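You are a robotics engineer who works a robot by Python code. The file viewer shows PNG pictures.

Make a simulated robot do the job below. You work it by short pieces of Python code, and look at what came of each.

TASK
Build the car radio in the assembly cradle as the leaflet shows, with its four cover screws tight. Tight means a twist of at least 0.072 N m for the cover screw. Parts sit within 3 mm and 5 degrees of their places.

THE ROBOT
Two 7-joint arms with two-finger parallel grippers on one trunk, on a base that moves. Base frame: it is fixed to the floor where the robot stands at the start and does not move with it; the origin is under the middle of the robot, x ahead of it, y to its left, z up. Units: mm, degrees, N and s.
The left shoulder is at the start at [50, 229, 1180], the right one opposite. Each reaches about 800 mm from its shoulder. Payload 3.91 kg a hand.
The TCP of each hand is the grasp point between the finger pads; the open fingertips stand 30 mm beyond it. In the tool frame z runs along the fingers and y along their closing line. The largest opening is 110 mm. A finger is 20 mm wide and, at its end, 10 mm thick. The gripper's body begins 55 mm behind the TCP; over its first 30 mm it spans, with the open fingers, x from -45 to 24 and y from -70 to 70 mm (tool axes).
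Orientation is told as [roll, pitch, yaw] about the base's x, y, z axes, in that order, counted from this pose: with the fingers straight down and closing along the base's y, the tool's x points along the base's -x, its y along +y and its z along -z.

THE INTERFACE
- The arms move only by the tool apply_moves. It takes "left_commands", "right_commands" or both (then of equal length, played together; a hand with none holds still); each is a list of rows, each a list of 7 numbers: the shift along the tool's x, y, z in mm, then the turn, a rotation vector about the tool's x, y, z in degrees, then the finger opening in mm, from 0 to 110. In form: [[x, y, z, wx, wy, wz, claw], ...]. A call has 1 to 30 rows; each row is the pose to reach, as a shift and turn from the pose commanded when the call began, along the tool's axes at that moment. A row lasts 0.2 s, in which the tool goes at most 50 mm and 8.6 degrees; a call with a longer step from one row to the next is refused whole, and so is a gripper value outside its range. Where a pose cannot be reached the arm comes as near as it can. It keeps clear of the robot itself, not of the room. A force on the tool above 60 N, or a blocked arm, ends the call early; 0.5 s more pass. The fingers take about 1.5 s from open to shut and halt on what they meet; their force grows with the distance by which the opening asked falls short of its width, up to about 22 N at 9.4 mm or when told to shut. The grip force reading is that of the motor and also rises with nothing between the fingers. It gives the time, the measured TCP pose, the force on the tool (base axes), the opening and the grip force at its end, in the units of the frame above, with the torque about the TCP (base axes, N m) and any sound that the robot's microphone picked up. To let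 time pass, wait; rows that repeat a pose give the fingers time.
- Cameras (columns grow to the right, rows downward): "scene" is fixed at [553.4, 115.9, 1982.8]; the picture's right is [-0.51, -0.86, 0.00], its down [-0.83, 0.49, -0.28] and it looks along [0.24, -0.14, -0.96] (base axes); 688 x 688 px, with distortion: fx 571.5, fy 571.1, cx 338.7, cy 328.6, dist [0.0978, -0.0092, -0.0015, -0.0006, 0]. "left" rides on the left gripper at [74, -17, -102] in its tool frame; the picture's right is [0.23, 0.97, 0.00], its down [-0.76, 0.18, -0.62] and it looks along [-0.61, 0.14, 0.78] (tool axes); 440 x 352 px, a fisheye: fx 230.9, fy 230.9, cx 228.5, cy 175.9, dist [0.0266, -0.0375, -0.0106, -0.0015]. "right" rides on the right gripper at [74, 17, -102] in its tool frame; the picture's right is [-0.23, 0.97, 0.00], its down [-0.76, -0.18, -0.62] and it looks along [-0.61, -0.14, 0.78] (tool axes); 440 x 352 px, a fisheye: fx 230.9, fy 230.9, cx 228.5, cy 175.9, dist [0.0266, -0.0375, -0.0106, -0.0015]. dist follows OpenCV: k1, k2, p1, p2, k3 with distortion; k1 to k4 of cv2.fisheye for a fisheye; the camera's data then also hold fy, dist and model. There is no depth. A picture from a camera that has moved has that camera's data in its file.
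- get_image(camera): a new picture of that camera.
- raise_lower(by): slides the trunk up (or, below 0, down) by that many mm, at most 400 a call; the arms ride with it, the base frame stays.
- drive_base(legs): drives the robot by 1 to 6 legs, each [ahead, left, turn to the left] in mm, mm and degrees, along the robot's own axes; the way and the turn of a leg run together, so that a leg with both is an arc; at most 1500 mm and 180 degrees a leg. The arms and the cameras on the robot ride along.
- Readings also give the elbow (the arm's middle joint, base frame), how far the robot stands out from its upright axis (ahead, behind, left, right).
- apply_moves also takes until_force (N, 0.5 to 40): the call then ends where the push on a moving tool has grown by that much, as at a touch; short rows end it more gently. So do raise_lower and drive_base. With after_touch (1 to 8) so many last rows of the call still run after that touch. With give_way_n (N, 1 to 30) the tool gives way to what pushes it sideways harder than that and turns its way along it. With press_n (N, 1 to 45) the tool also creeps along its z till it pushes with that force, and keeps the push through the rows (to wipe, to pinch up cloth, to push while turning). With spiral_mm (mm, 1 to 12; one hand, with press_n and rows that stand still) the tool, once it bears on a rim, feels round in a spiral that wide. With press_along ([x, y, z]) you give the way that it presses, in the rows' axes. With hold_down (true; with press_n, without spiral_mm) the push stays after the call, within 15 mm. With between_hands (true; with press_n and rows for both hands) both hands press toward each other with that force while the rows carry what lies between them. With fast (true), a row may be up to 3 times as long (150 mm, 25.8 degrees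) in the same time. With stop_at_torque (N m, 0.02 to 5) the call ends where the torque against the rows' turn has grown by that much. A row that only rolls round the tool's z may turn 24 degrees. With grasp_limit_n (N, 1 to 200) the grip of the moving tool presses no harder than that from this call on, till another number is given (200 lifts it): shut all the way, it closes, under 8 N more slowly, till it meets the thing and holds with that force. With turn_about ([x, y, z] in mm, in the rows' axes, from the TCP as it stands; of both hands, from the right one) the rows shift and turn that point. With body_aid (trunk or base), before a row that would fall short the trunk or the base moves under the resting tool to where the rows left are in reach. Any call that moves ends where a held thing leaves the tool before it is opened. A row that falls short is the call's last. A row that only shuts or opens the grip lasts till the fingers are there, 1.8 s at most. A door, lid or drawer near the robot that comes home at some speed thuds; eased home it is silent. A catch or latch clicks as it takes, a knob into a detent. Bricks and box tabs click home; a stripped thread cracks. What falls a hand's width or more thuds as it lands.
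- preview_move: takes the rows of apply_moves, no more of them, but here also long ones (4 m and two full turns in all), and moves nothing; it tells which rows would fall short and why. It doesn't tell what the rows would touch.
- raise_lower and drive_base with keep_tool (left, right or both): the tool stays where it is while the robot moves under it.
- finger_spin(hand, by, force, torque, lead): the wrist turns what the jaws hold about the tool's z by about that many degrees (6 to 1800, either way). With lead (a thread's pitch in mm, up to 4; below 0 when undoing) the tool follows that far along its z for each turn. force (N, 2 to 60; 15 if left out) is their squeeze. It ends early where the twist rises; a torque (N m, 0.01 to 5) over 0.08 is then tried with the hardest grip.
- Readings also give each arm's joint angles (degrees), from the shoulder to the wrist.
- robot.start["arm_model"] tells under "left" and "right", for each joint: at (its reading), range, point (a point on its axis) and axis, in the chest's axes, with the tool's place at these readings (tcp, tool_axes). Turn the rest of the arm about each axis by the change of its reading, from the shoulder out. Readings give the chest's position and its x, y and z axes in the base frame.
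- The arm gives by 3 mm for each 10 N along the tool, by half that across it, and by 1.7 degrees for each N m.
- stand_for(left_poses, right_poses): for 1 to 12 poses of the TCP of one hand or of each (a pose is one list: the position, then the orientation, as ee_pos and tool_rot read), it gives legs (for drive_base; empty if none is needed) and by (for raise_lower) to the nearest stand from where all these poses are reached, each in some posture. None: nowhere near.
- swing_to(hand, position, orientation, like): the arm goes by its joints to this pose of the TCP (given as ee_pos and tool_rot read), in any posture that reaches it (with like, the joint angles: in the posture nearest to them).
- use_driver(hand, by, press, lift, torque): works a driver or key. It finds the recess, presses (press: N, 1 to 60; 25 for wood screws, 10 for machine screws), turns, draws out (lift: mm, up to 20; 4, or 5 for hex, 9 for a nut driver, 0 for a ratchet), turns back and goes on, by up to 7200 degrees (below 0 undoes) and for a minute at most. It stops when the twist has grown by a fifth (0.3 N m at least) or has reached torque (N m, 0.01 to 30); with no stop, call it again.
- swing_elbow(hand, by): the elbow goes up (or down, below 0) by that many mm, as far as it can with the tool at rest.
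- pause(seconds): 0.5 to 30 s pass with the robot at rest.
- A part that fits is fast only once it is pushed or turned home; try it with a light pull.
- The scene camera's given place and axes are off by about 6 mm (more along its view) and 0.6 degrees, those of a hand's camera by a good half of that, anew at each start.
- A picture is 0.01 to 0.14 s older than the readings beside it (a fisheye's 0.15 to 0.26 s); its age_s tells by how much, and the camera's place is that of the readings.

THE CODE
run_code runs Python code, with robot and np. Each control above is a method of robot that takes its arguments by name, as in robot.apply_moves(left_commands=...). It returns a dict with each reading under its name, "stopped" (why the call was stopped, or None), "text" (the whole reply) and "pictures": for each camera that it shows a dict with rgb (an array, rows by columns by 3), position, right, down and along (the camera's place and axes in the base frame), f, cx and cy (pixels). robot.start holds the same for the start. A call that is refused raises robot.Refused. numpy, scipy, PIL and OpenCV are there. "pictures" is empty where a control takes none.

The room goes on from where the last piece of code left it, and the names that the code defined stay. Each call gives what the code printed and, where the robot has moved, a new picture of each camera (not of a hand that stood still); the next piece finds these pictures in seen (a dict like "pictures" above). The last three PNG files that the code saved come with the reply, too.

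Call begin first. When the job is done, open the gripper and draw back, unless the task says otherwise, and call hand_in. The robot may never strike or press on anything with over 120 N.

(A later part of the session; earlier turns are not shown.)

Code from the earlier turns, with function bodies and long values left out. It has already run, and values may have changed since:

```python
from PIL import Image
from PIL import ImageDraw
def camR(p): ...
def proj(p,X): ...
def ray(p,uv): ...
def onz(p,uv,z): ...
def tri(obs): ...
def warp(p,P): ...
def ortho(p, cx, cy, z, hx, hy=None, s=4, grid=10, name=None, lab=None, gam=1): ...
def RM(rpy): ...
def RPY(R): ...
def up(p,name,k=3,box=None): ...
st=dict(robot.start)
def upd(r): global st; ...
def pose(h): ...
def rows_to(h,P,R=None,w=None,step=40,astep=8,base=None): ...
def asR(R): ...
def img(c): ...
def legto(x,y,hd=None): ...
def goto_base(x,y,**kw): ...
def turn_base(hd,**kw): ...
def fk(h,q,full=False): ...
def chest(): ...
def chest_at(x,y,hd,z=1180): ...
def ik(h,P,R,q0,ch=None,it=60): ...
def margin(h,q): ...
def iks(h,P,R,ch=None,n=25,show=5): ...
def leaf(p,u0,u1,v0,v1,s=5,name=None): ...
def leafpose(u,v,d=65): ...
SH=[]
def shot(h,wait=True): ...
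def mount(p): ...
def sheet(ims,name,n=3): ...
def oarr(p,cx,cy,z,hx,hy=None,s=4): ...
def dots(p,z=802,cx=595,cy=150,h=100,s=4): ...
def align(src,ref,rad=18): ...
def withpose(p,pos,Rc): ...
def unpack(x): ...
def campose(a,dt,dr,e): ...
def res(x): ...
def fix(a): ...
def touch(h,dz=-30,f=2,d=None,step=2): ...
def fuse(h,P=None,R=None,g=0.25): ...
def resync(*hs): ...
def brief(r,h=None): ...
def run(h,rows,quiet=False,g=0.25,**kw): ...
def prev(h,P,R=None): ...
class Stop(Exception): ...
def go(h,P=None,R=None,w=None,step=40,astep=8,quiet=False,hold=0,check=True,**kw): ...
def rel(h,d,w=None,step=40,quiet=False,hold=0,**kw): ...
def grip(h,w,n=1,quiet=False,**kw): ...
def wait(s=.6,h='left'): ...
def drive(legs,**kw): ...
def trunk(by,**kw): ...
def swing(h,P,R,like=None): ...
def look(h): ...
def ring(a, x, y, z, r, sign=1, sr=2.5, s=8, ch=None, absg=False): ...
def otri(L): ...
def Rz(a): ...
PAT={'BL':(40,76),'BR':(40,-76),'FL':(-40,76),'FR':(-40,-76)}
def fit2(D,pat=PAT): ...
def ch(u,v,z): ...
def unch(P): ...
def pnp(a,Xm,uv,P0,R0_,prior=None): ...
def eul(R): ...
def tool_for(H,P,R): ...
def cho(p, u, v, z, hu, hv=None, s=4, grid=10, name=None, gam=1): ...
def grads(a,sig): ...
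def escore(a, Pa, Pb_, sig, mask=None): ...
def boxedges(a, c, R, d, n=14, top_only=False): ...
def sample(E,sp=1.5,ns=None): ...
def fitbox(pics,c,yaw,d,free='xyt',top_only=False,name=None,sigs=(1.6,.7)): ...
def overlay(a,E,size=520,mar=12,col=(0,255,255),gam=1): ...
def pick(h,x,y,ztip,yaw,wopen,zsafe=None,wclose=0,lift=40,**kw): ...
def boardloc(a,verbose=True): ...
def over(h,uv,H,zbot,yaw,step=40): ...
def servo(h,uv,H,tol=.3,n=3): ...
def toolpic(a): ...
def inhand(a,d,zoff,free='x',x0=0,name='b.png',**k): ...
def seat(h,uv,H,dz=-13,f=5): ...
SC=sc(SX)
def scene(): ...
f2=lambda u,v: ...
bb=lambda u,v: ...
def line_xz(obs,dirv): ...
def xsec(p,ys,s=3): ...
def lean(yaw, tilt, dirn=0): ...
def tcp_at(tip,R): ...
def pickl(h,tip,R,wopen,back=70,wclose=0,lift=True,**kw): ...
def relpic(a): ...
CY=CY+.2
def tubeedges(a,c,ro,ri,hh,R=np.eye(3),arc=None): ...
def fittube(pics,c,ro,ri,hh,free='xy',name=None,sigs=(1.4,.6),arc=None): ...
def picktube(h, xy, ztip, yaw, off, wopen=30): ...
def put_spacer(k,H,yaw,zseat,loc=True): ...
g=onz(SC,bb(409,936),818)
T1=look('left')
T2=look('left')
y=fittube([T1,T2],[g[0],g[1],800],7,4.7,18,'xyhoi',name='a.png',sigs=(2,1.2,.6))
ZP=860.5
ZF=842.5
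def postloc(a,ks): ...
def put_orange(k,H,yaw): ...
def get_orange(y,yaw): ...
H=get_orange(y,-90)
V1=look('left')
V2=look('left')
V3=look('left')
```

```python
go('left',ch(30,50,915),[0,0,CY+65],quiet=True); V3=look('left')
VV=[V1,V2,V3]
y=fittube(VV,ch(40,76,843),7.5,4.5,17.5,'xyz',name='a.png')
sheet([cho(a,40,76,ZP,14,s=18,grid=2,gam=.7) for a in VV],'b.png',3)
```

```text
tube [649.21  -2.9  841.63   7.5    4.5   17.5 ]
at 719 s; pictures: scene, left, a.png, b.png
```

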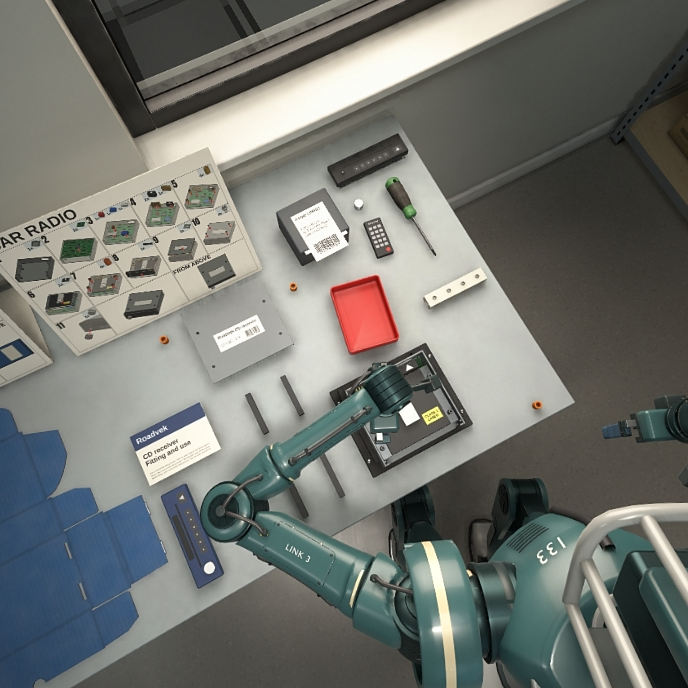

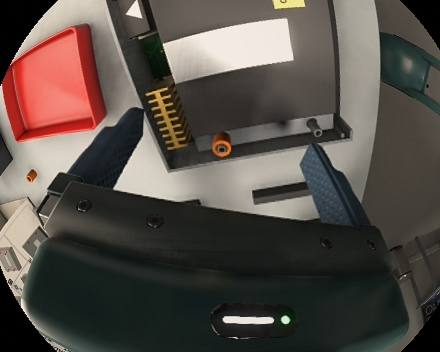

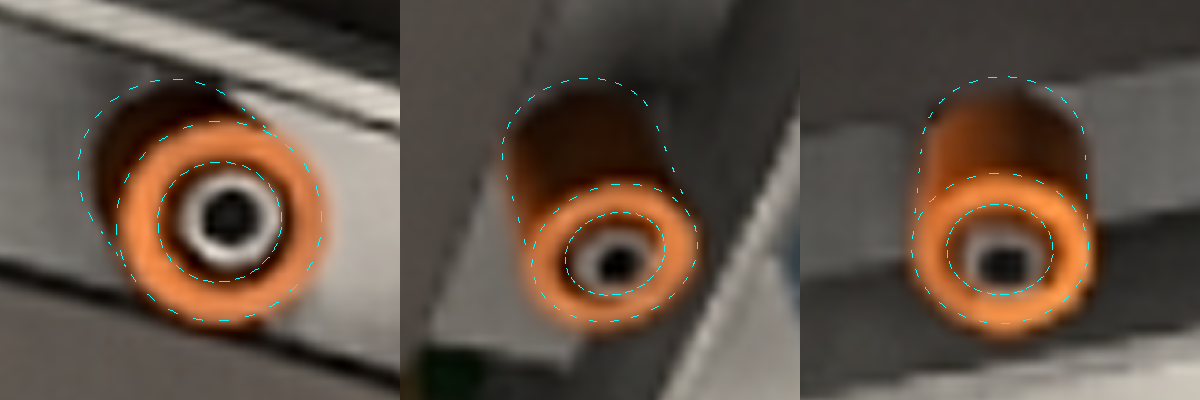

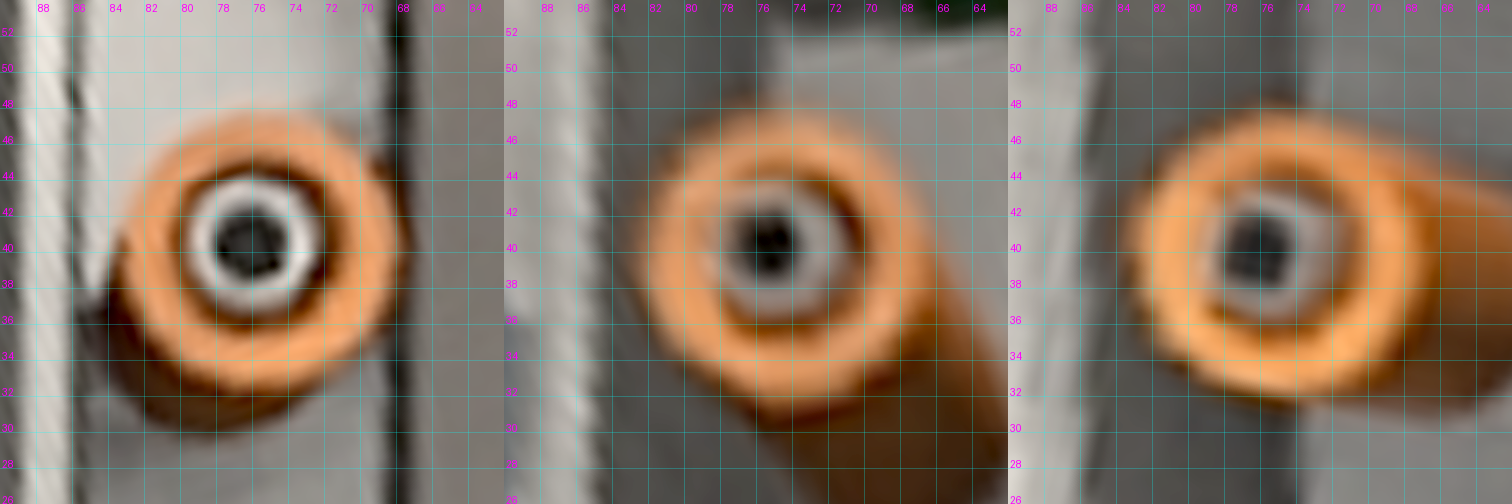

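```python
ZF=844
go('left',[620,-100,980],[0,0,-20],w=40,quiet=True)
goto_base(170,110); turn_base(-63); goto_base(224,135)
g1=onz(SC,(100+257/4-.5,280+236/4-.5),816); g2=onz(SC,bb(257,650),816); print(g1,g2)
Ro=lean(0,15)
go('left',[800,100,960],Ro,quiet=True); T=tcp_at([g1[0],g1[1],811],Ro); go('left',T-60*Ro[:,2],Ro); a=look('left'); print(st['left_joint angles'],st['left_elbow'])
y=fittube([a],[g1[0],g1[1],800],7.5,4.5,16.3,'xy',name='a.png',sigs=(2,1.2,.6)); print(prev('left',T,Ro))
```

```text
base [168.6, 112.6, -25.0] L [579.4, 105.2, 979.3] R [329.8, -194.8, 972.2] 
base [176.2, 114.0, -63.0] L [489.5, -144.8, 979.6] R [108.5, -227.9, 971.9] 
base [219.6, 130.9, -63.0] L [536.6, -123.4, 978.9] R [156.5, -206.2, 971.4] 
[989.88 274.16 816.  ] [958.94 -15.12 816.  ]
L p[966.6 274.4 898.4] r[ -0.3 -15.   -0.2] F[ 0.7 -0.1  0.8] T[-0.04  0.04  0.03] w39.9 g0.0 t731.8 | stops so far: 1
[71.6, 112.9, -90.4, 84.0, 90.1, -60.9, 36.1] [662.5, 415.1, 1164.3]
tube [991.64 276.25 800.     7.5    4.5   16.3 ]
every row is in reach
at 732 s; pictures: scene, right, left, a.png
```

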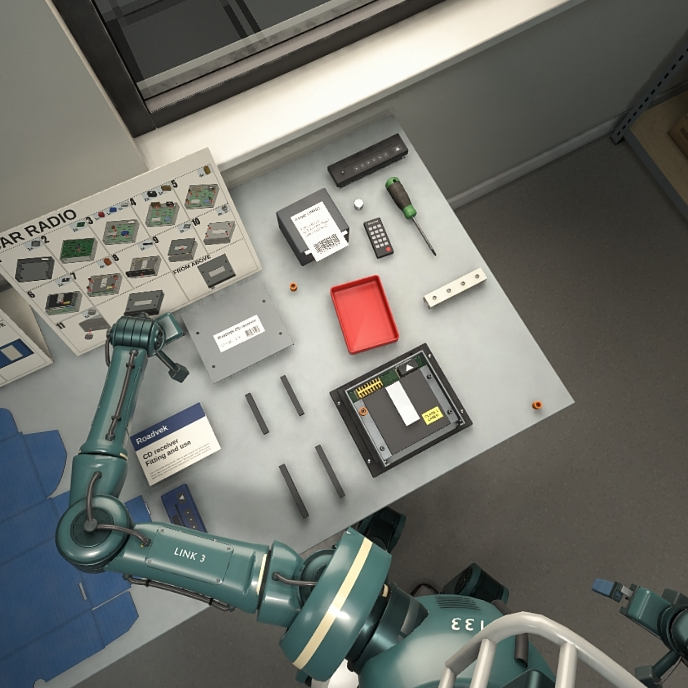

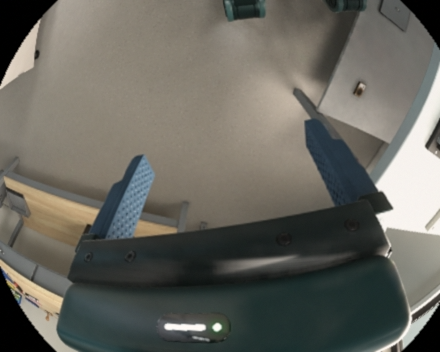

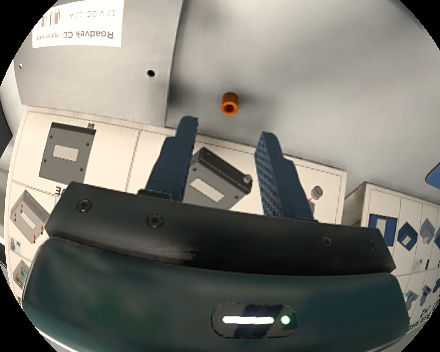

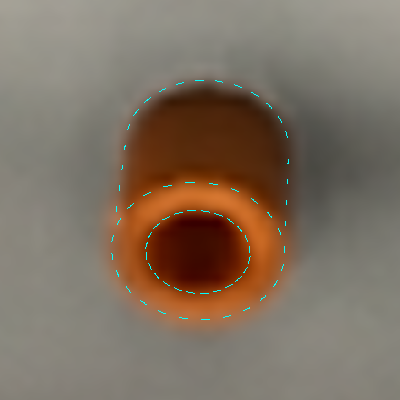

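```python
def get_orange_l(y,yaw,tilt=15):
    R=lean(yaw,tilt,yaw); d=Rz(yaw)@[1,0,0]
    a0,a=pickl('left',np.r_[y[:2],810.3]-2.3*d,R,30,back=60)
    yy=fittube([a0],[y[0],y[1],800],7.5,4.5,16.3,'xy',name='b.png',arc=.6 if abs(yaw)<20 else None)
    H=a0['R'].T@(yy[:3]-a0['tcp']); print('H',H); H[1]=0; rel('left',[0,0,50],quiet=True); return H
def put_orange_l(k,H,yaw,tilt=15):
    R=lean(yaw,tilt,yaw)
    go('left',ch(*PAT[k],905)-R@H,R,quiet=True); go('left',ch(*PAT[k],882)-R@H,R,step=10,quiet=True); print(st['left_joint angles'],st['left_elbow'])
    a=look('left'); E=postloc(a,[k]); e=ch(*PAT[k],0)[:2]+E[0]-(a['tcp']+a['R']@H)[:2]; print('err',e)
    sheet([ortho(a,*ch(*PAT[k],0)[:2],ZP,14,s=20,grid=2,gam=.7)],'c.png',1)
    rel('left',[e[0],e[1],-17],step=6,quiet=True)
    r=rel('left',[0,0,-10],step=1.5,until_force=3)
    if r['stopped']: raise Stop('on the post top')
    r=rel('left',[0,0,ZF-855-4],step=1.5,until_force=5)
    a=look('left'); z=(a['tcp']+a['R']@H)[2]; print('bottom at',z)
    if abs(z-ZF)>2.5: raise Stop('not at its seat')
    grip('left',21); rel('left',[0,0,50],step=15,quiet=True)
H=get_orange_l(y,0)
go('left',[800,80,960],lean(-45,15,-45),quiet=True)
put_orange_l('BR',H,CY-90)
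```

```text
L p[981.9 275.6 841.6] r[ -0.1 -15.    0.1] F[ 0.   0.1 -0.2] T[-0.02  0.01  0.03] w30.2 g0.0 t736.9 | stops so far: 1
L p[980.5 276.1 840.9] r[ -0.1 -15.    0.1] F[-0.2 -0.6  0.4] T[-0.01 -0.03  0.  ] w13.4 g22.0 t737.7 | stops so far: 1
L p[964.7 276.1 897.8] r[ -0.1 -15.    0.1] F[ 0.1  1.1 -0.8] T[-0.01  0.   -0.01] w13.4 g22.6 t740.7 | stops so far: 1
tube [991.83 276.71 800.     7.5    4.5   16.3 ]
H [-0.11 -0.07 42.81]
[77.2, 64.4, -78.9, 117.5, 79.2, -78.5, 23.2] [755.7, 185.4, 1098.4]
   BR [0.39 0.39] 3.1 [0.2  0.45] 3.4
err [-0.23  0.73]
L p[ 642.2 -144.3  899.4] r[  0.  -14.9 -92.7] F[0.5 0.  0. ] T[-0.03 -0.02  0.  ] w13.5 g22.1 t752.0 | stops so far: 1 / stopped in row 7 (left hand): the force on the tool changed by as much as was asked
Traceback (most recent call last):
  File "code89", line 21, in <module>
    put_orange_l('BR',H,CY-90)
    ~~~~~~~~~~~~^^^^^^^^^^^^^^
  File "code89", line 14, in put_orange_l
    if r['stopped']: raise Stop('on the post top')
                     ^^^^^^^^^^^^^^^^^^^^^^^^^^^^^
Stop: on the post top
at 752 s; pictures: scene, left, b.png, c.png
```

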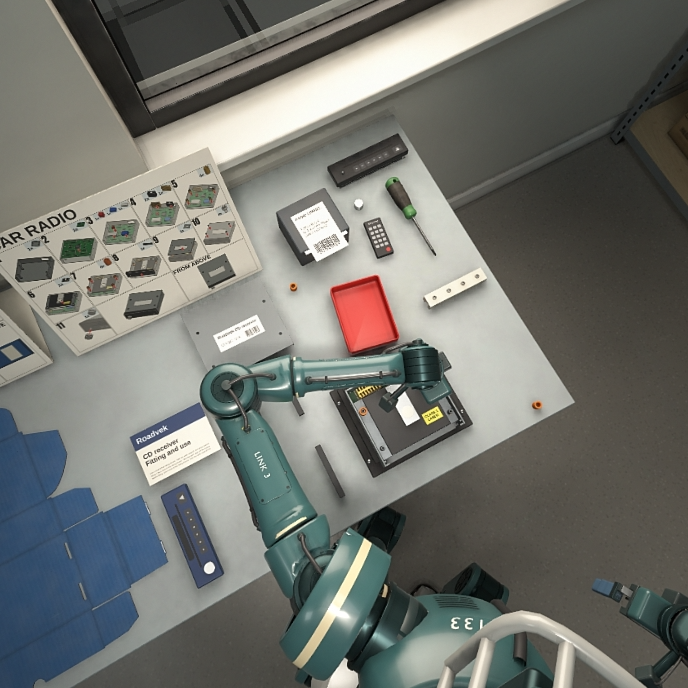

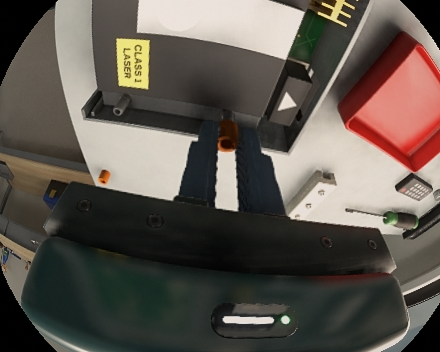

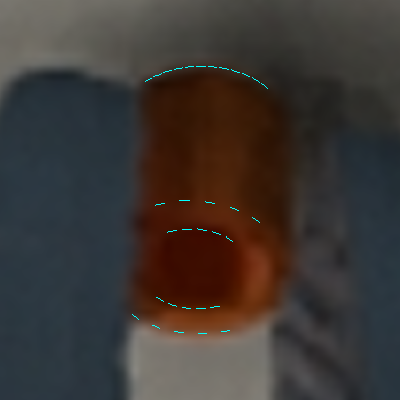

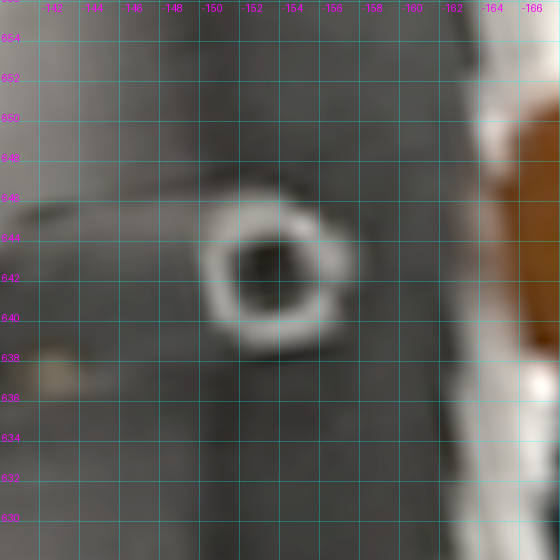

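```python
a=look('left'); b=fix(SH[-2]); c=fix(SH[-4])
ims=[Image.fromarray((255*(q['rgb']/255.)**.6).astype(np.uint8)).crop((200,95,256,165)).resize((504,630),Image.BICUBIC) for q in (c,b,a)]
P=ch(*PAT['BR'],ZP)+[.3,.4,0]; d=ImageDraw.Draw(ims[2])
for zz in (ZP,ZP-8,ZF):
    uv=(proj(a,[P+[3.5*np.cos(t),3.5*np.sin(t),zz-ZP] for t in np.linspace(0,6.28,24)])+.5-[200,95])*9
    for u in uv: d.point(tuple(u),fill=(0,255,255))
sheet(ims,'a.png',3); print(unch(a['tcp']+a['R']@H))
```

```text
[ 39.96 -76.14 858.16]
at 752 s; pictures: scene, a.png
```

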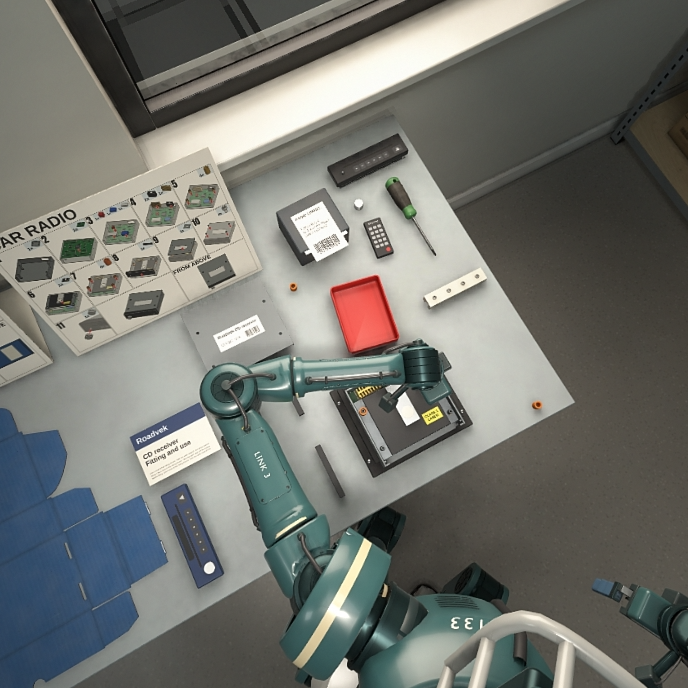

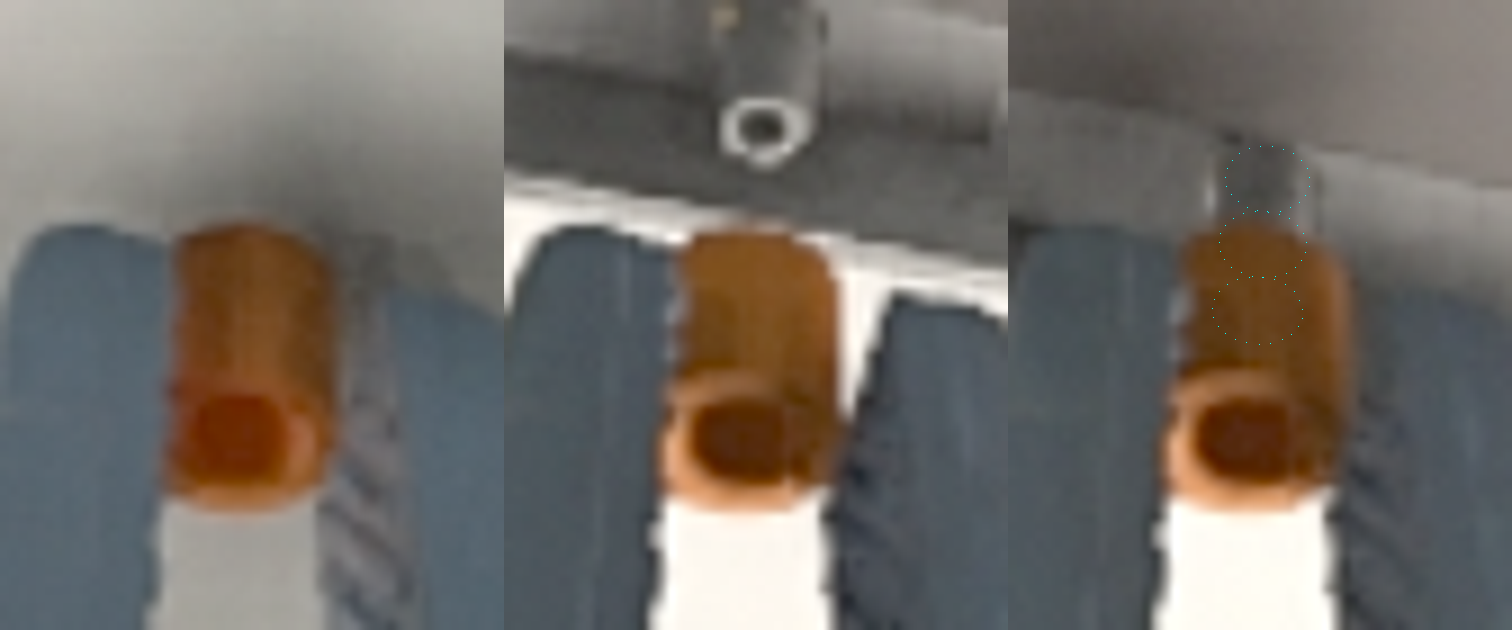

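```python
r=rel('left',[0,0,-6],step=.7,until_force=3.5); wait(); a=look('left'); print(unch(a['tcp']+a['R']@H))
```

```text
L p[ 641.9 -144.2  899.4] r[  0.1 -15.  -92.7] F[ 0.8 -1.5  0.3] T[-0.02 -0.02  0.  ] w13.5 g21.7 t753.8 | stops so far: 1 / stopped in row 4 (left hand): the force on the tool changed by as much as was asked
L p[ 641.9 -144.2  899.6] r[  0.  -14.9 -92.7] F[ 1.5 -1.4  0.6] T[-0.08 -0.07  0.01] w13.5 g21.9 t754.4 | stops so far: 1
[ 39.76 -76.13 858.3 ]
at 755 s; pictures: scene
```

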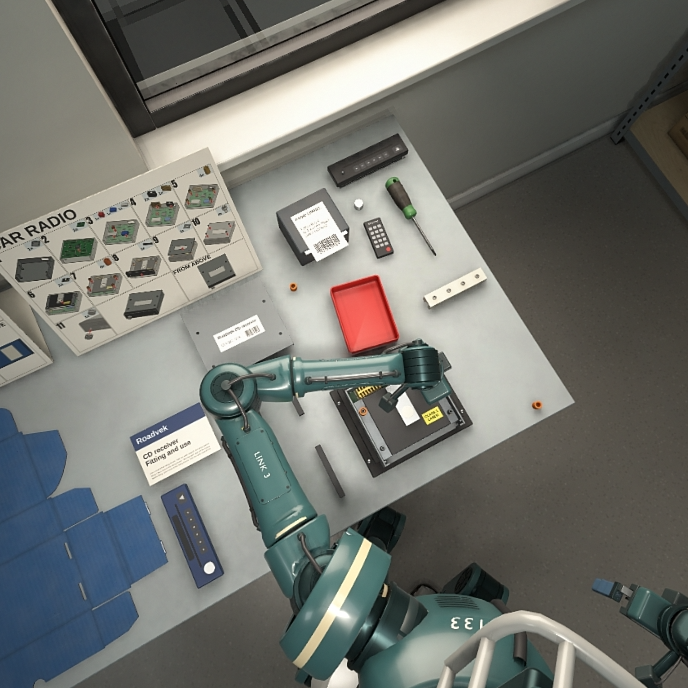

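```python
rel('left',[0,0,2],quiet=True); rel('left',[0,-1.4,0],quiet=True,hold=1)
r=rel('left',[0,0,-8],step=1,until_force=3); a=look('left'); print(unch(a['tcp']+a['R']@H))
if not r['stopped']:
    r=rel('left',[0,0,-14],step=1.5,until_force=5); wait(); a=look('left'); print(unch(a['tcp']+a['R']@H))
```

```text
L p[ 643.1 -143.3  894.8] r[ -0.3 -14.9 -92.7] F[ 0.7 -1.2 -1.3] T[-0.01 -0.07  0.04] w13.5 g22.1 t758.0 | stops so far: 1 / stopped in row 8 (left hand): the force on the tool changed by as much as was asked
[ 40.25 -76.18 853.79]
at 759 s; pictures: scene, left
```

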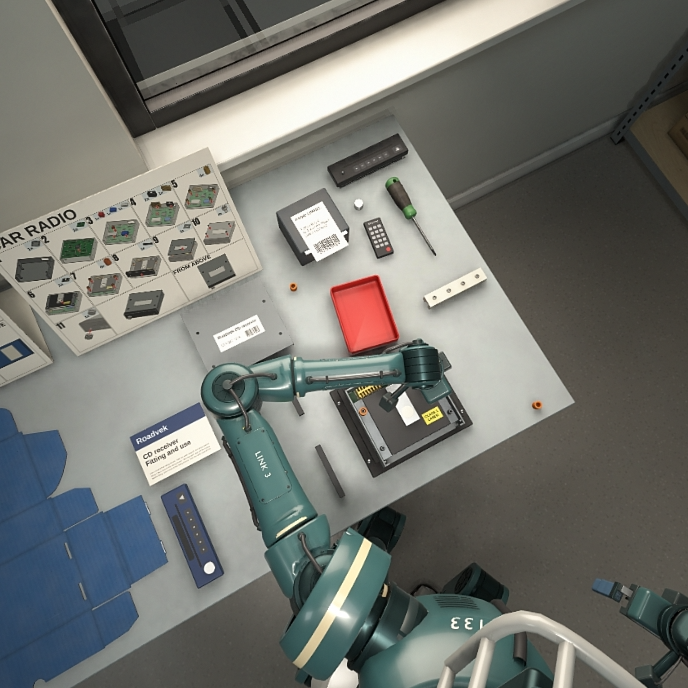

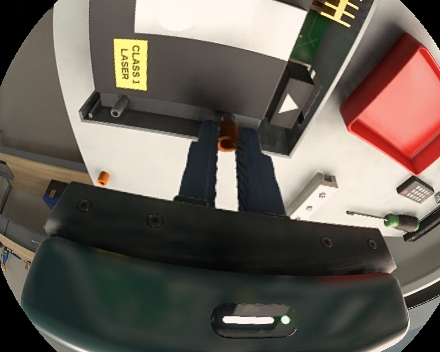

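```python
r=rel('left',[0,0,-15],step=1,until_force=6); wait(); a=look('left'); print(unch(a['tcp']+a['R']@H)); up(a,'c.png',8,(165,70,295,180))
```

```text
L p[ 642.6 -143.6  883. ] r[ -0.1 -14.9 -92.6] F[0.8 0.8 4.4] T[ 0.01 -0.02 -0.02] w13.4 g22.2 t761.9 | stops so far: 1
L p[ 642.6 -143.7  883. ] r[ -0.1 -15.  -92.6] F[-0.3  0.3  3.7] T[-0.01 -0.04  0.02] w13.4 g21.7 t762.5 | stops so far: 1
[ 40.14 -76.99 841.73]
at 763 s; pictures: scene, left, c.png
```

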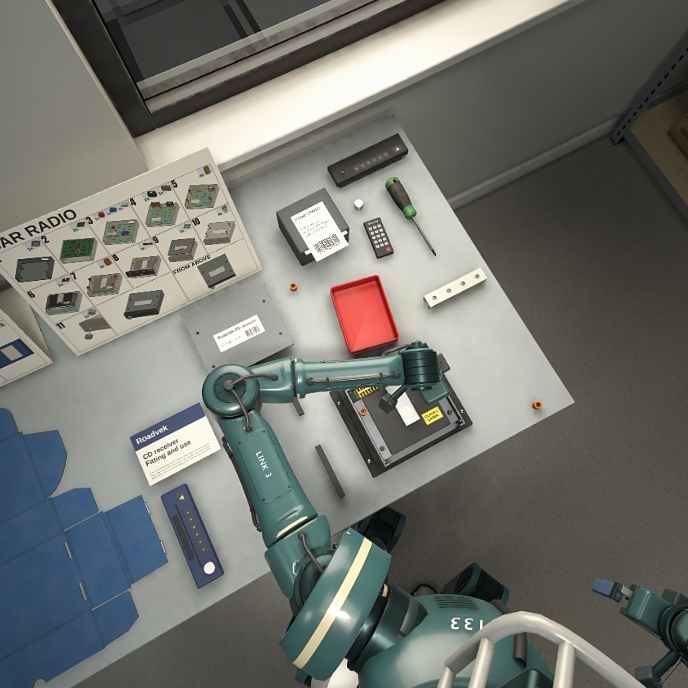

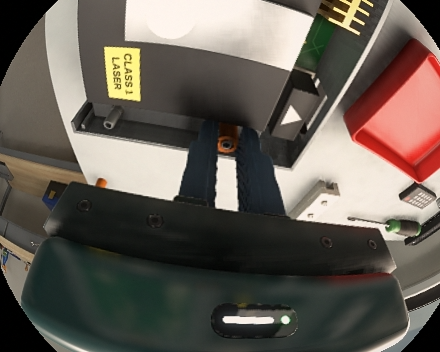

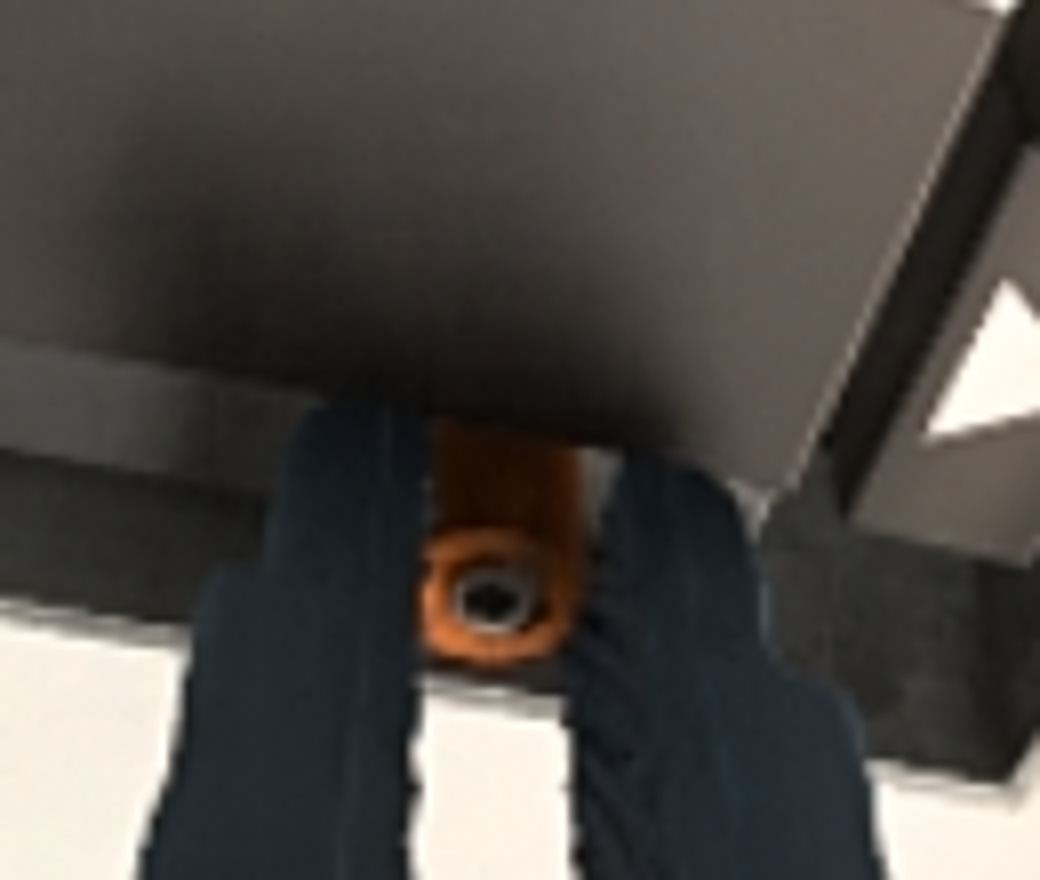

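```python
grip('left',21); rel('left',[0,0,70],step=15,quiet=True)
Ro=lean(-10,15,-10)
go('left',[800,-40,960],Ro,w=40,quiet=True); T=tcp_at([g2[0],g2[1],811],Ro); go('left',T-70*Ro[:,2],Ro); a=look('left'); print(st['left_joint angles'],st['left_elbow'])
y=fittube([a],[g2[0],g2[1],800],7.5,4.5,16.3,'xy',name='a.png',sigs=(2,1.2,.6)); print(prev('left',T,Ro))
H=get_orange_l(y,-10)
```

```text
L p[ 642.6 -143.7  883.1] r[ -0.2 -14.8 -92.6] F[-0.3  0.8  0. ] T[ 0.   -0.01  0.03] w20.8 g0.1 t764.0 | stops so far: 1
L p[932.6 -10.9 908.8] r[  0.1 -15.  -10.2] F[0.  0.2 0.2] T[ 0.03 -0.01 -0.02] w39.2 g0.1 t769.4 | stops so far: 1
[70.1, 79.2, -73.2, 83.7, 73.8, -78.8, 58.5] [746.0, 264.0, 1113.3]
tube [960.53 -14.99 800.     7.5    4.5   16.3 ]
every row is in reach
L p[950.6 -12.7 839.8] r[  0.1 -15.1 -10.2] F[-0.5  0.1  0.7] T[ 0.01  0.02 -0.01] w29.5 g0.1 t774.5 | stops so far: 1
L p[950.5 -12.7 839.8] r[  0.1 -15.1 -10.2] F[ 0.  -0.5 -0.7] T[ 0.03 -0.05  0.01] w14.0 g22.1 t775.3 | stops so far: 1
L p[935.6 -10.8 896.7] r[  0.1 -15.1 -10.2] F[ 0.6 -0.4 -0.3] T[-0.01 -0.02 -0.01] w14.0 g21.8 t778.1 | stops so far: 1
tube [959.94 -13.92 800.     7.5    4.5   16.3 ]
H [ 1.38  0.41 40.86]
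at 779 s; pictures: scene, left, a.png, b.png
```

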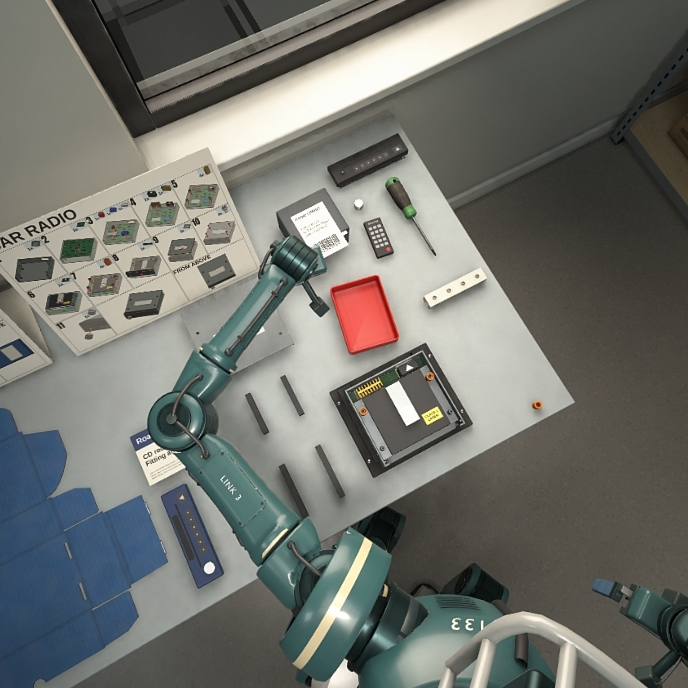

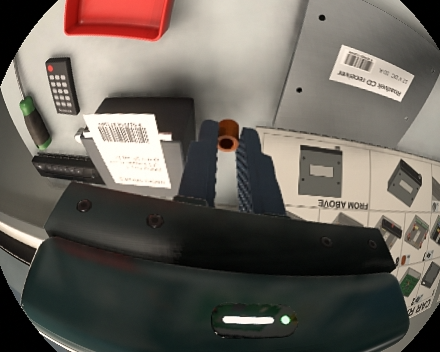

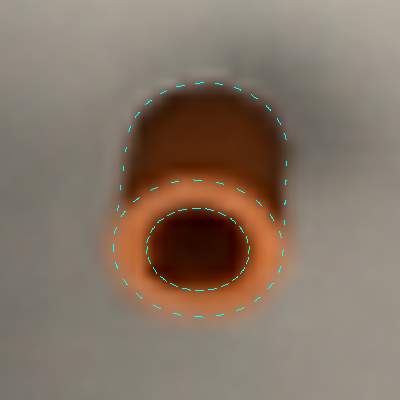

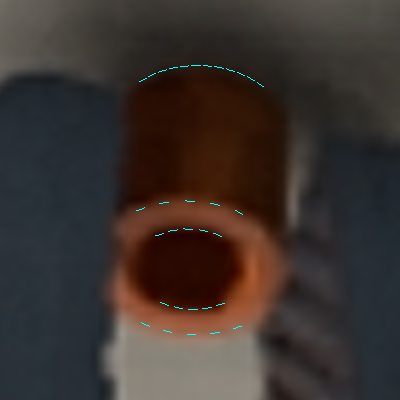

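```python
H=H+[-.2,0,0]
go('left',[760,-60,960],lean(-50,15,-50),quiet=True)
put_orange_l('FR',H,CY-90)
```

```text
[72.3, 56.0, -75.4, 126.4, 72.4, -84.0, 39.3] [750.2, 142.0, 1079.2]
   FR [0.89 0.64] 3.2 [0.76 0.76] 3.6
err [-0.06  1.41]
L p[ 562.4 -141.3  898.1] r[  0.1 -15.  -92.4] F[-0.4 -0.6 -0.7] T[-0.02  0.03 -0.02] w14.0 g22.2 t786.9 | stops so far: 1 / stopped in row 7 (left hand): the force on the tool changed by as much as was asked
Traceback (most recent call last):
  File "code95", line 4, in <module>
    put_orange_l('FR',H,CY-90)
    ~~~~~~~~~~~~^^^^^^^^^^^^^^
  File "code89", line 14, in put_orange_l
    if r['stopped']: raise Stop('on the post top')
                     ^^^^^^^^^^^^^^^^^^^^^^^^^^^^^
Stop: on the post top
at 787 s; pictures: scene, left, c.png
```

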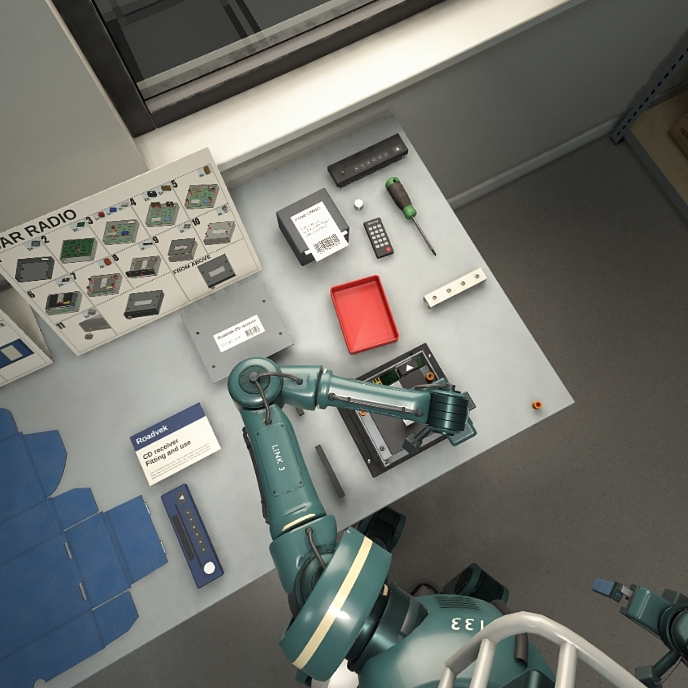

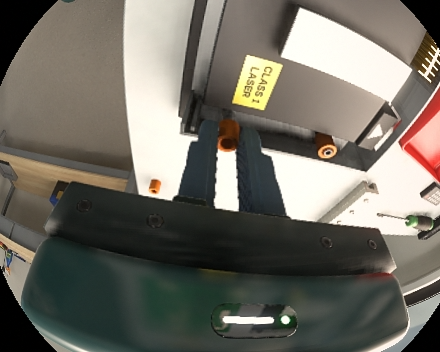

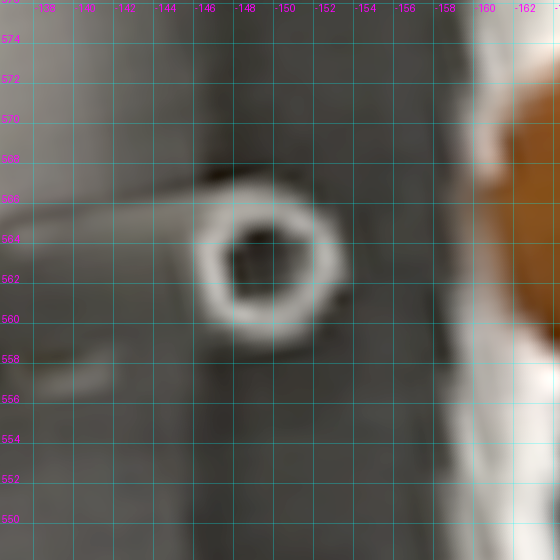

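```python
ZP=859.3
rel('left',[0,0,2],quiet=True); rel('left',[0,-1.3,0],quiet=True,hold=1)
r=rel('left',[0,0,-8],step=1,until_force=4.5); a=look('left'); zz=unch(a['tcp']+a['R']@H); print(zz)
if zz[2]<856:
    r=rel('left',[0,0,-14],step=1,until_force=6); wait(); a=look('left'); print(unch(a['tcp']+a['R']@H)); up(a,'c.png',8,(165,70,295,180))
```

```text
L p[ 562.5 -141.6  892.5] r[  0.1 -15.  -92.4] F[-0.4 -0.7  0.6] T[-0.01  0.02  0.02] w14.0 g21.8 t790.0 | stops so far: 1
[-39.85 -76.44 851.89]
L p[ 562.8 -141.4  881.2] r[  0.1 -15.4 -92.4] F[-0.2 -0.9  1. ] T[-0.06  0.03  0.  ] w14.0 g22.1 t794.1 | stops so far: 1 / stopped in row 15 (left hand): the force on the tool changed by as much as was asked
L p[ 562.8 -141.4  881.2] r[  0.1 -15.4 -92.4] F[-0.2 -1.6  0.5] T[0.   0.   0.03] w14.0 g22.2 t794.7 | stops so far: 1
[-39.61 -76.57 841.86]
at 795 s; pictures: scene, left, c.png
```

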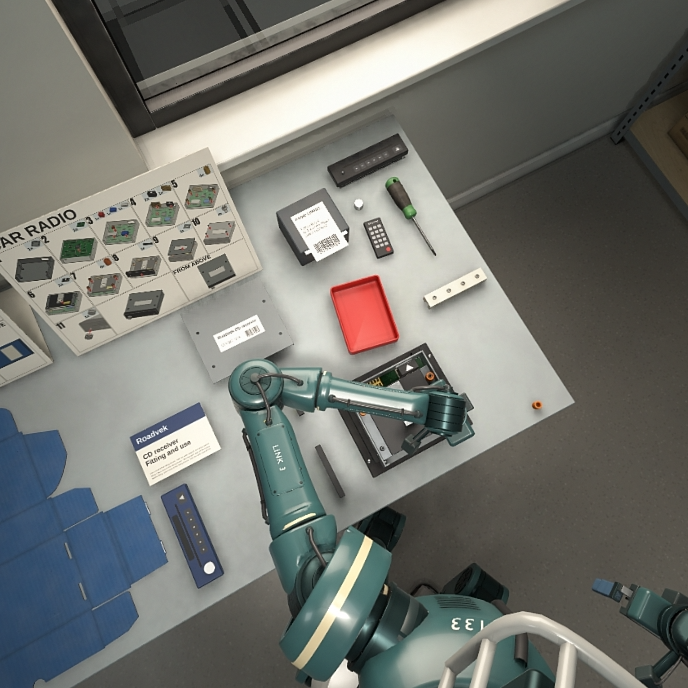

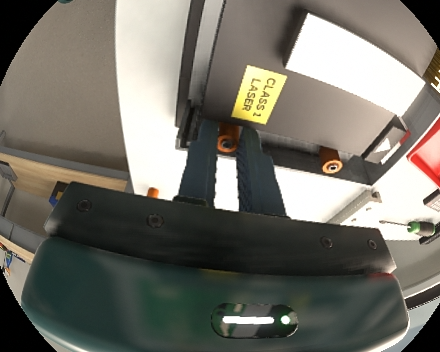

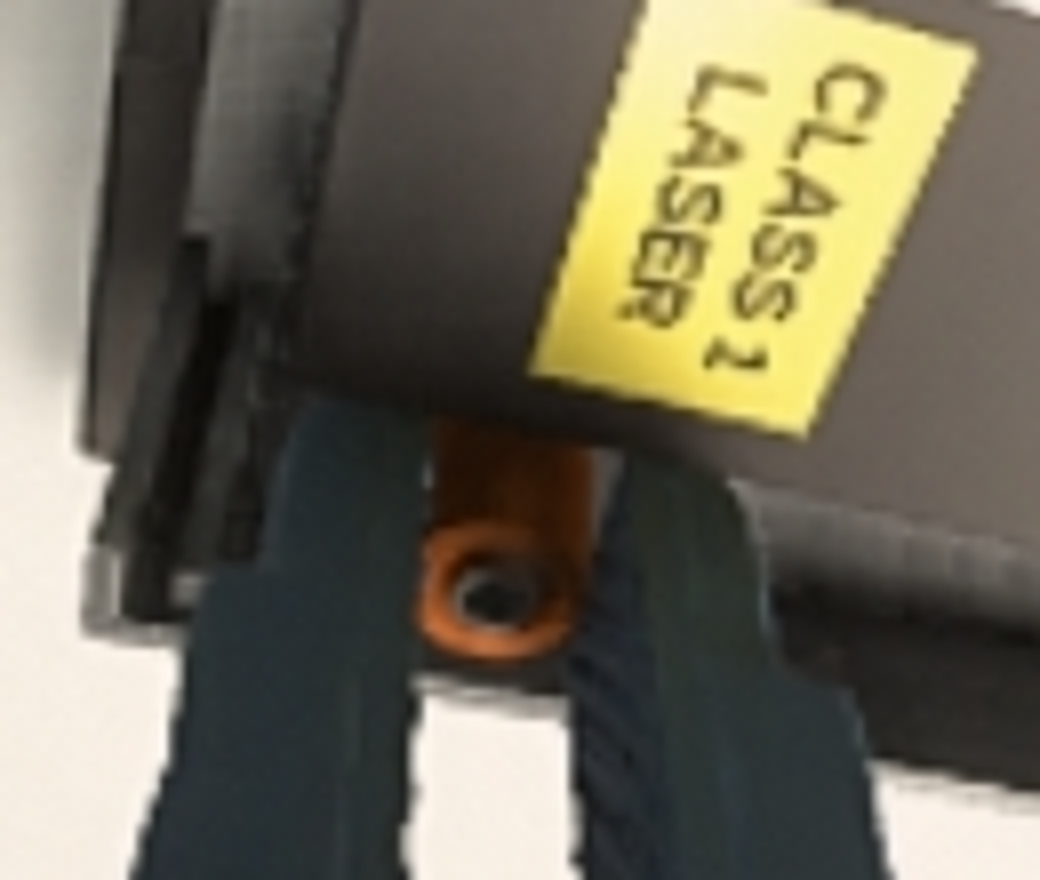

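```python
ZF=842.3; ZP=859.2
grip('left',21); rel('left',[0,0,80],step=15,quiet=True)
go('left',[760,60,960],[0,-20,-10],w=110,quiet=True)
for P,r in [([800,140,890],[0,-60,0]),([830,140,880],[0,-65,0])]: print(prev('left',P,r))
go('left',[800,140,890],[0,-60,0]); U1=look('left'); print(st['left_joint angles'],st['left_elbow'],U1['position'])
up(U1,'a.png',4.5,(70,0,390,170))
```

```text
L p[ 562.9 -141.   881.1] r[  0.  -15.3 -92.4] F[-0.3  0.2 -1.1] T[-0.01  0.03  0.  ] w21.1 g0.1 t795.7 | stops so far: 1
every row is in reach
every row is in reach
L p[799.1 140.7 888.5] r[ -0.2 -60.1   0.2] F[0.5 0.3 0.1] T[0.   0.   0.01] w110.2 g0.0 t801.8 | stops so far: 1
[48.6, 104.7, -94.4, 140.8, 3.0, -86.7, 128.8] [695.4, 371.6, 1163.1] [674.77 122.98 879.5 ]
at 802 s; pictures: scene, left, a.png
```

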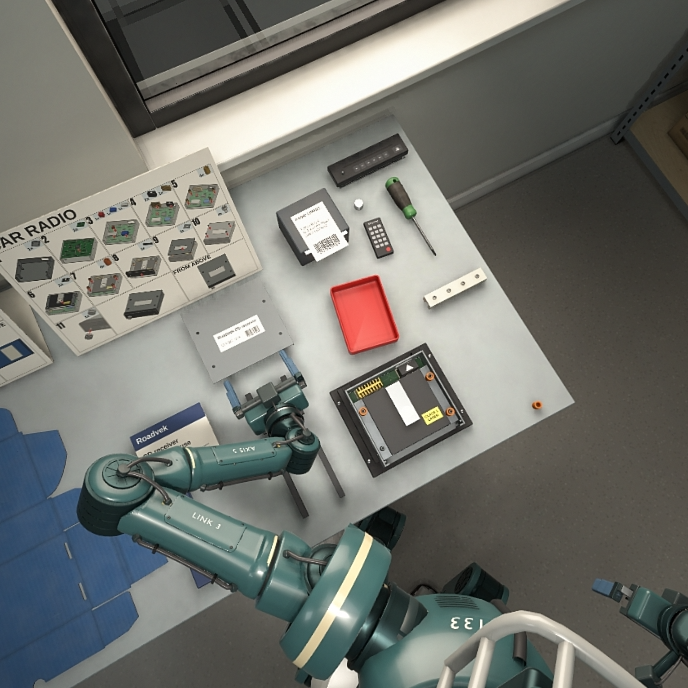

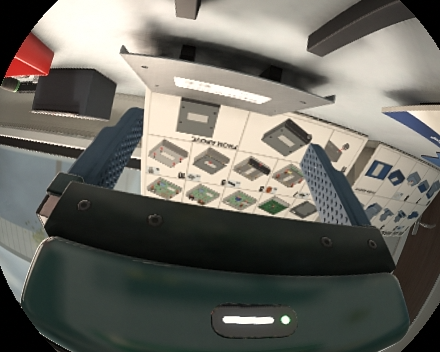

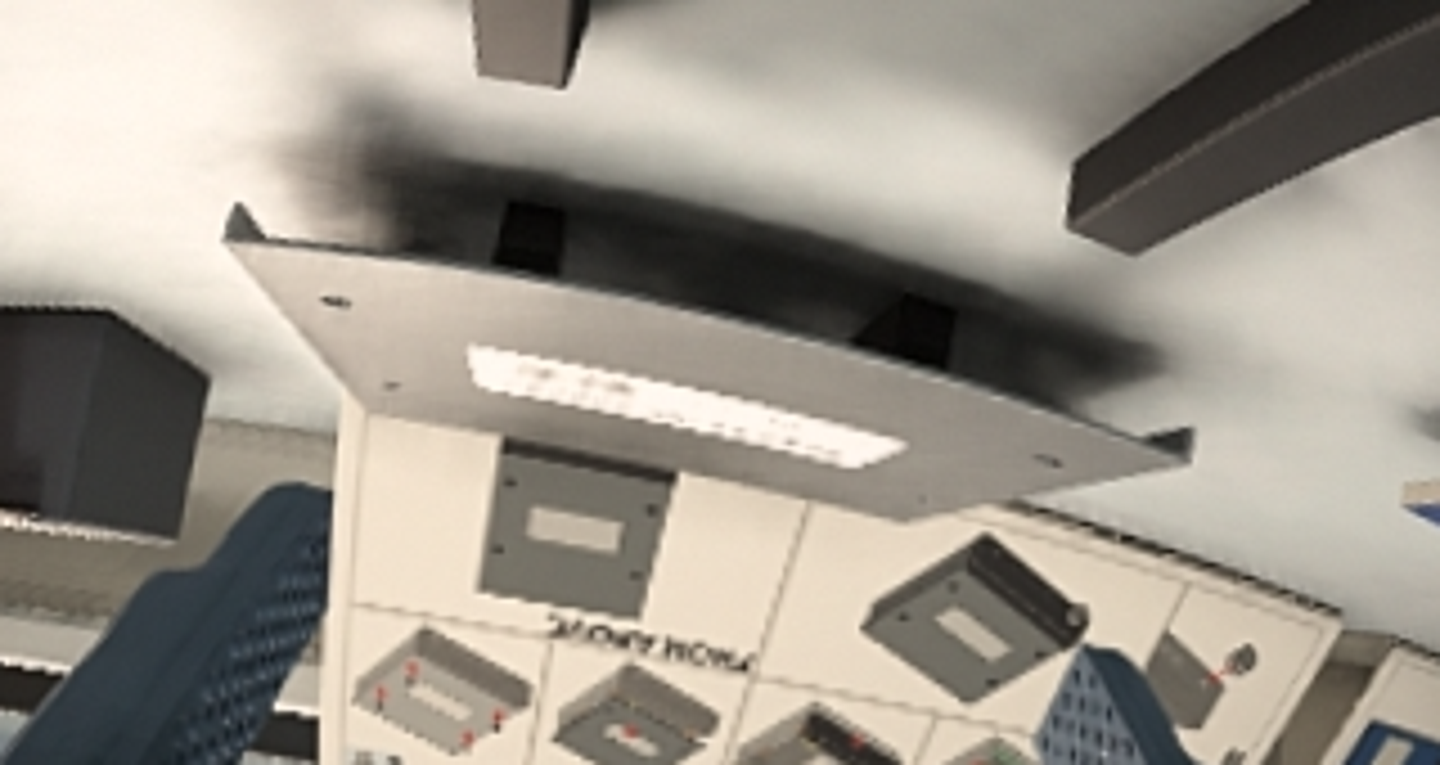

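```python
fU=lambda u,v:(70+(u+.5)/4.5-.5,(v+.5)/4.5-.5); f3=lambda u,v:((u+.5)/3-.5,(v+.5)/3-.5)
s1,s2,s3,s4=[fix(SH[i]) for i in (1,2,3,4)]
print('FR top',tri([(U1,fU(224,240)),(s2,f3(308,104)),(s1,f3(19,272))]))
print('FL top',tri([(U1,fU(1192,462)),(s2,f3(1046,49)),(s1,f3(432,89))]))
CH_={}
for k,L in {'FR':[(U1,fU(336,301)),(s2,f3(382,206)),(s1,f3(53,333)),(s4,f3(1044,463))],'FL':[(U1,fU(1049,460)),(s2,f3(988,160)),(s1,f3(398,220))],'BR':[(U1,fU(393,385)),(s2,f3(451,466)),(s1,f3(127,512))],'BL':[(s2,f3(958,430)),(s1,f3(463,476))]}.items():
    CH_[k],e=tri(L); print(k,CH_[k],np.array(e).ravel())
VC,VY,e=fit2(CH_); print(VC,VY,e.ravel())
def cov(p,u,v,z,hu,hv=None,s=4,grid=10,name=None,gam=1):
    q=withpose(p,np.r_[Rz(-VY)[:2,:2]@(p['position'][:2]-VC),p['position'][2]],camR(p)@Rz(VY)); return ortho(q,u,v,z,hu,hv,s,grid,name,gam=gam)
cov(s2,10,0,821,100,110,s=5,name='a.png')
P=tri([(U1,fU(224,240)),(s2,f3(308,104))])[0]
for uv in [(238,203),(1192,429),(510,202),(566,207),(905,294),(955,309)]:
    r_=ray(U1,fU(*uv)); n=Rz(VY)@[1,0,0]; t=((P-U1['position'])@n)/(r_@n); print(uv,U1['position']+t*r_,onz(U1,fU(*uv),800))
```

```text
FR top (array([844.27,  47.02, 823.78]), [array([ 0.6, -0.1]), array([-0.6,  0.2]), array([ 0. , -0.1])])
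FL top (array([852.86, 229.3 , 824.41]), [array([-0.1,  0.1]), array([-0.1, -0.6]), array([0.3, 0.5])])
FR [876.91  60.93 824.97] [ 0.8  0.7 -0.7 -0.3  0.1  0.8 -0.8 -0.9]
FL [884.16 212.16 824.58] [ 0.1 -0.2  0.2 -0.5 -0.2  0.8]
BR [956.56  56.92 824.81] [-0.1  0.2 -0.1 -0.1  0.2 -0. ]
BL [963.98 207.95 824.12] [-0.  -0.2  0.   0.2]
[920.4  134.49] -2.8162323885825136 [-0.19 -0.38  0.03  0.21  0.06 -0.31  0.11  0.48]
(238, 203) [844.23  47.13 816.7 ] [889.29  26.96 800.  ]
(1192, 429) [853.15 228.53 817.58] [903.81 258.5  800.  ]
(510, 202) [846.58  94.88 810.5 ] [872.73  90.6  800.  ]
(566, 207) [847.05 104.42 809.62] [870.75 101.87 800.  ]
(905, 294) [850.05 165.35 810.62] [877.06 171.89 800.  ]
(955, 309) [850.52 175.07 810.55] [877.41 183.03 800.  ]
at 802 s; pictures: a.png
```

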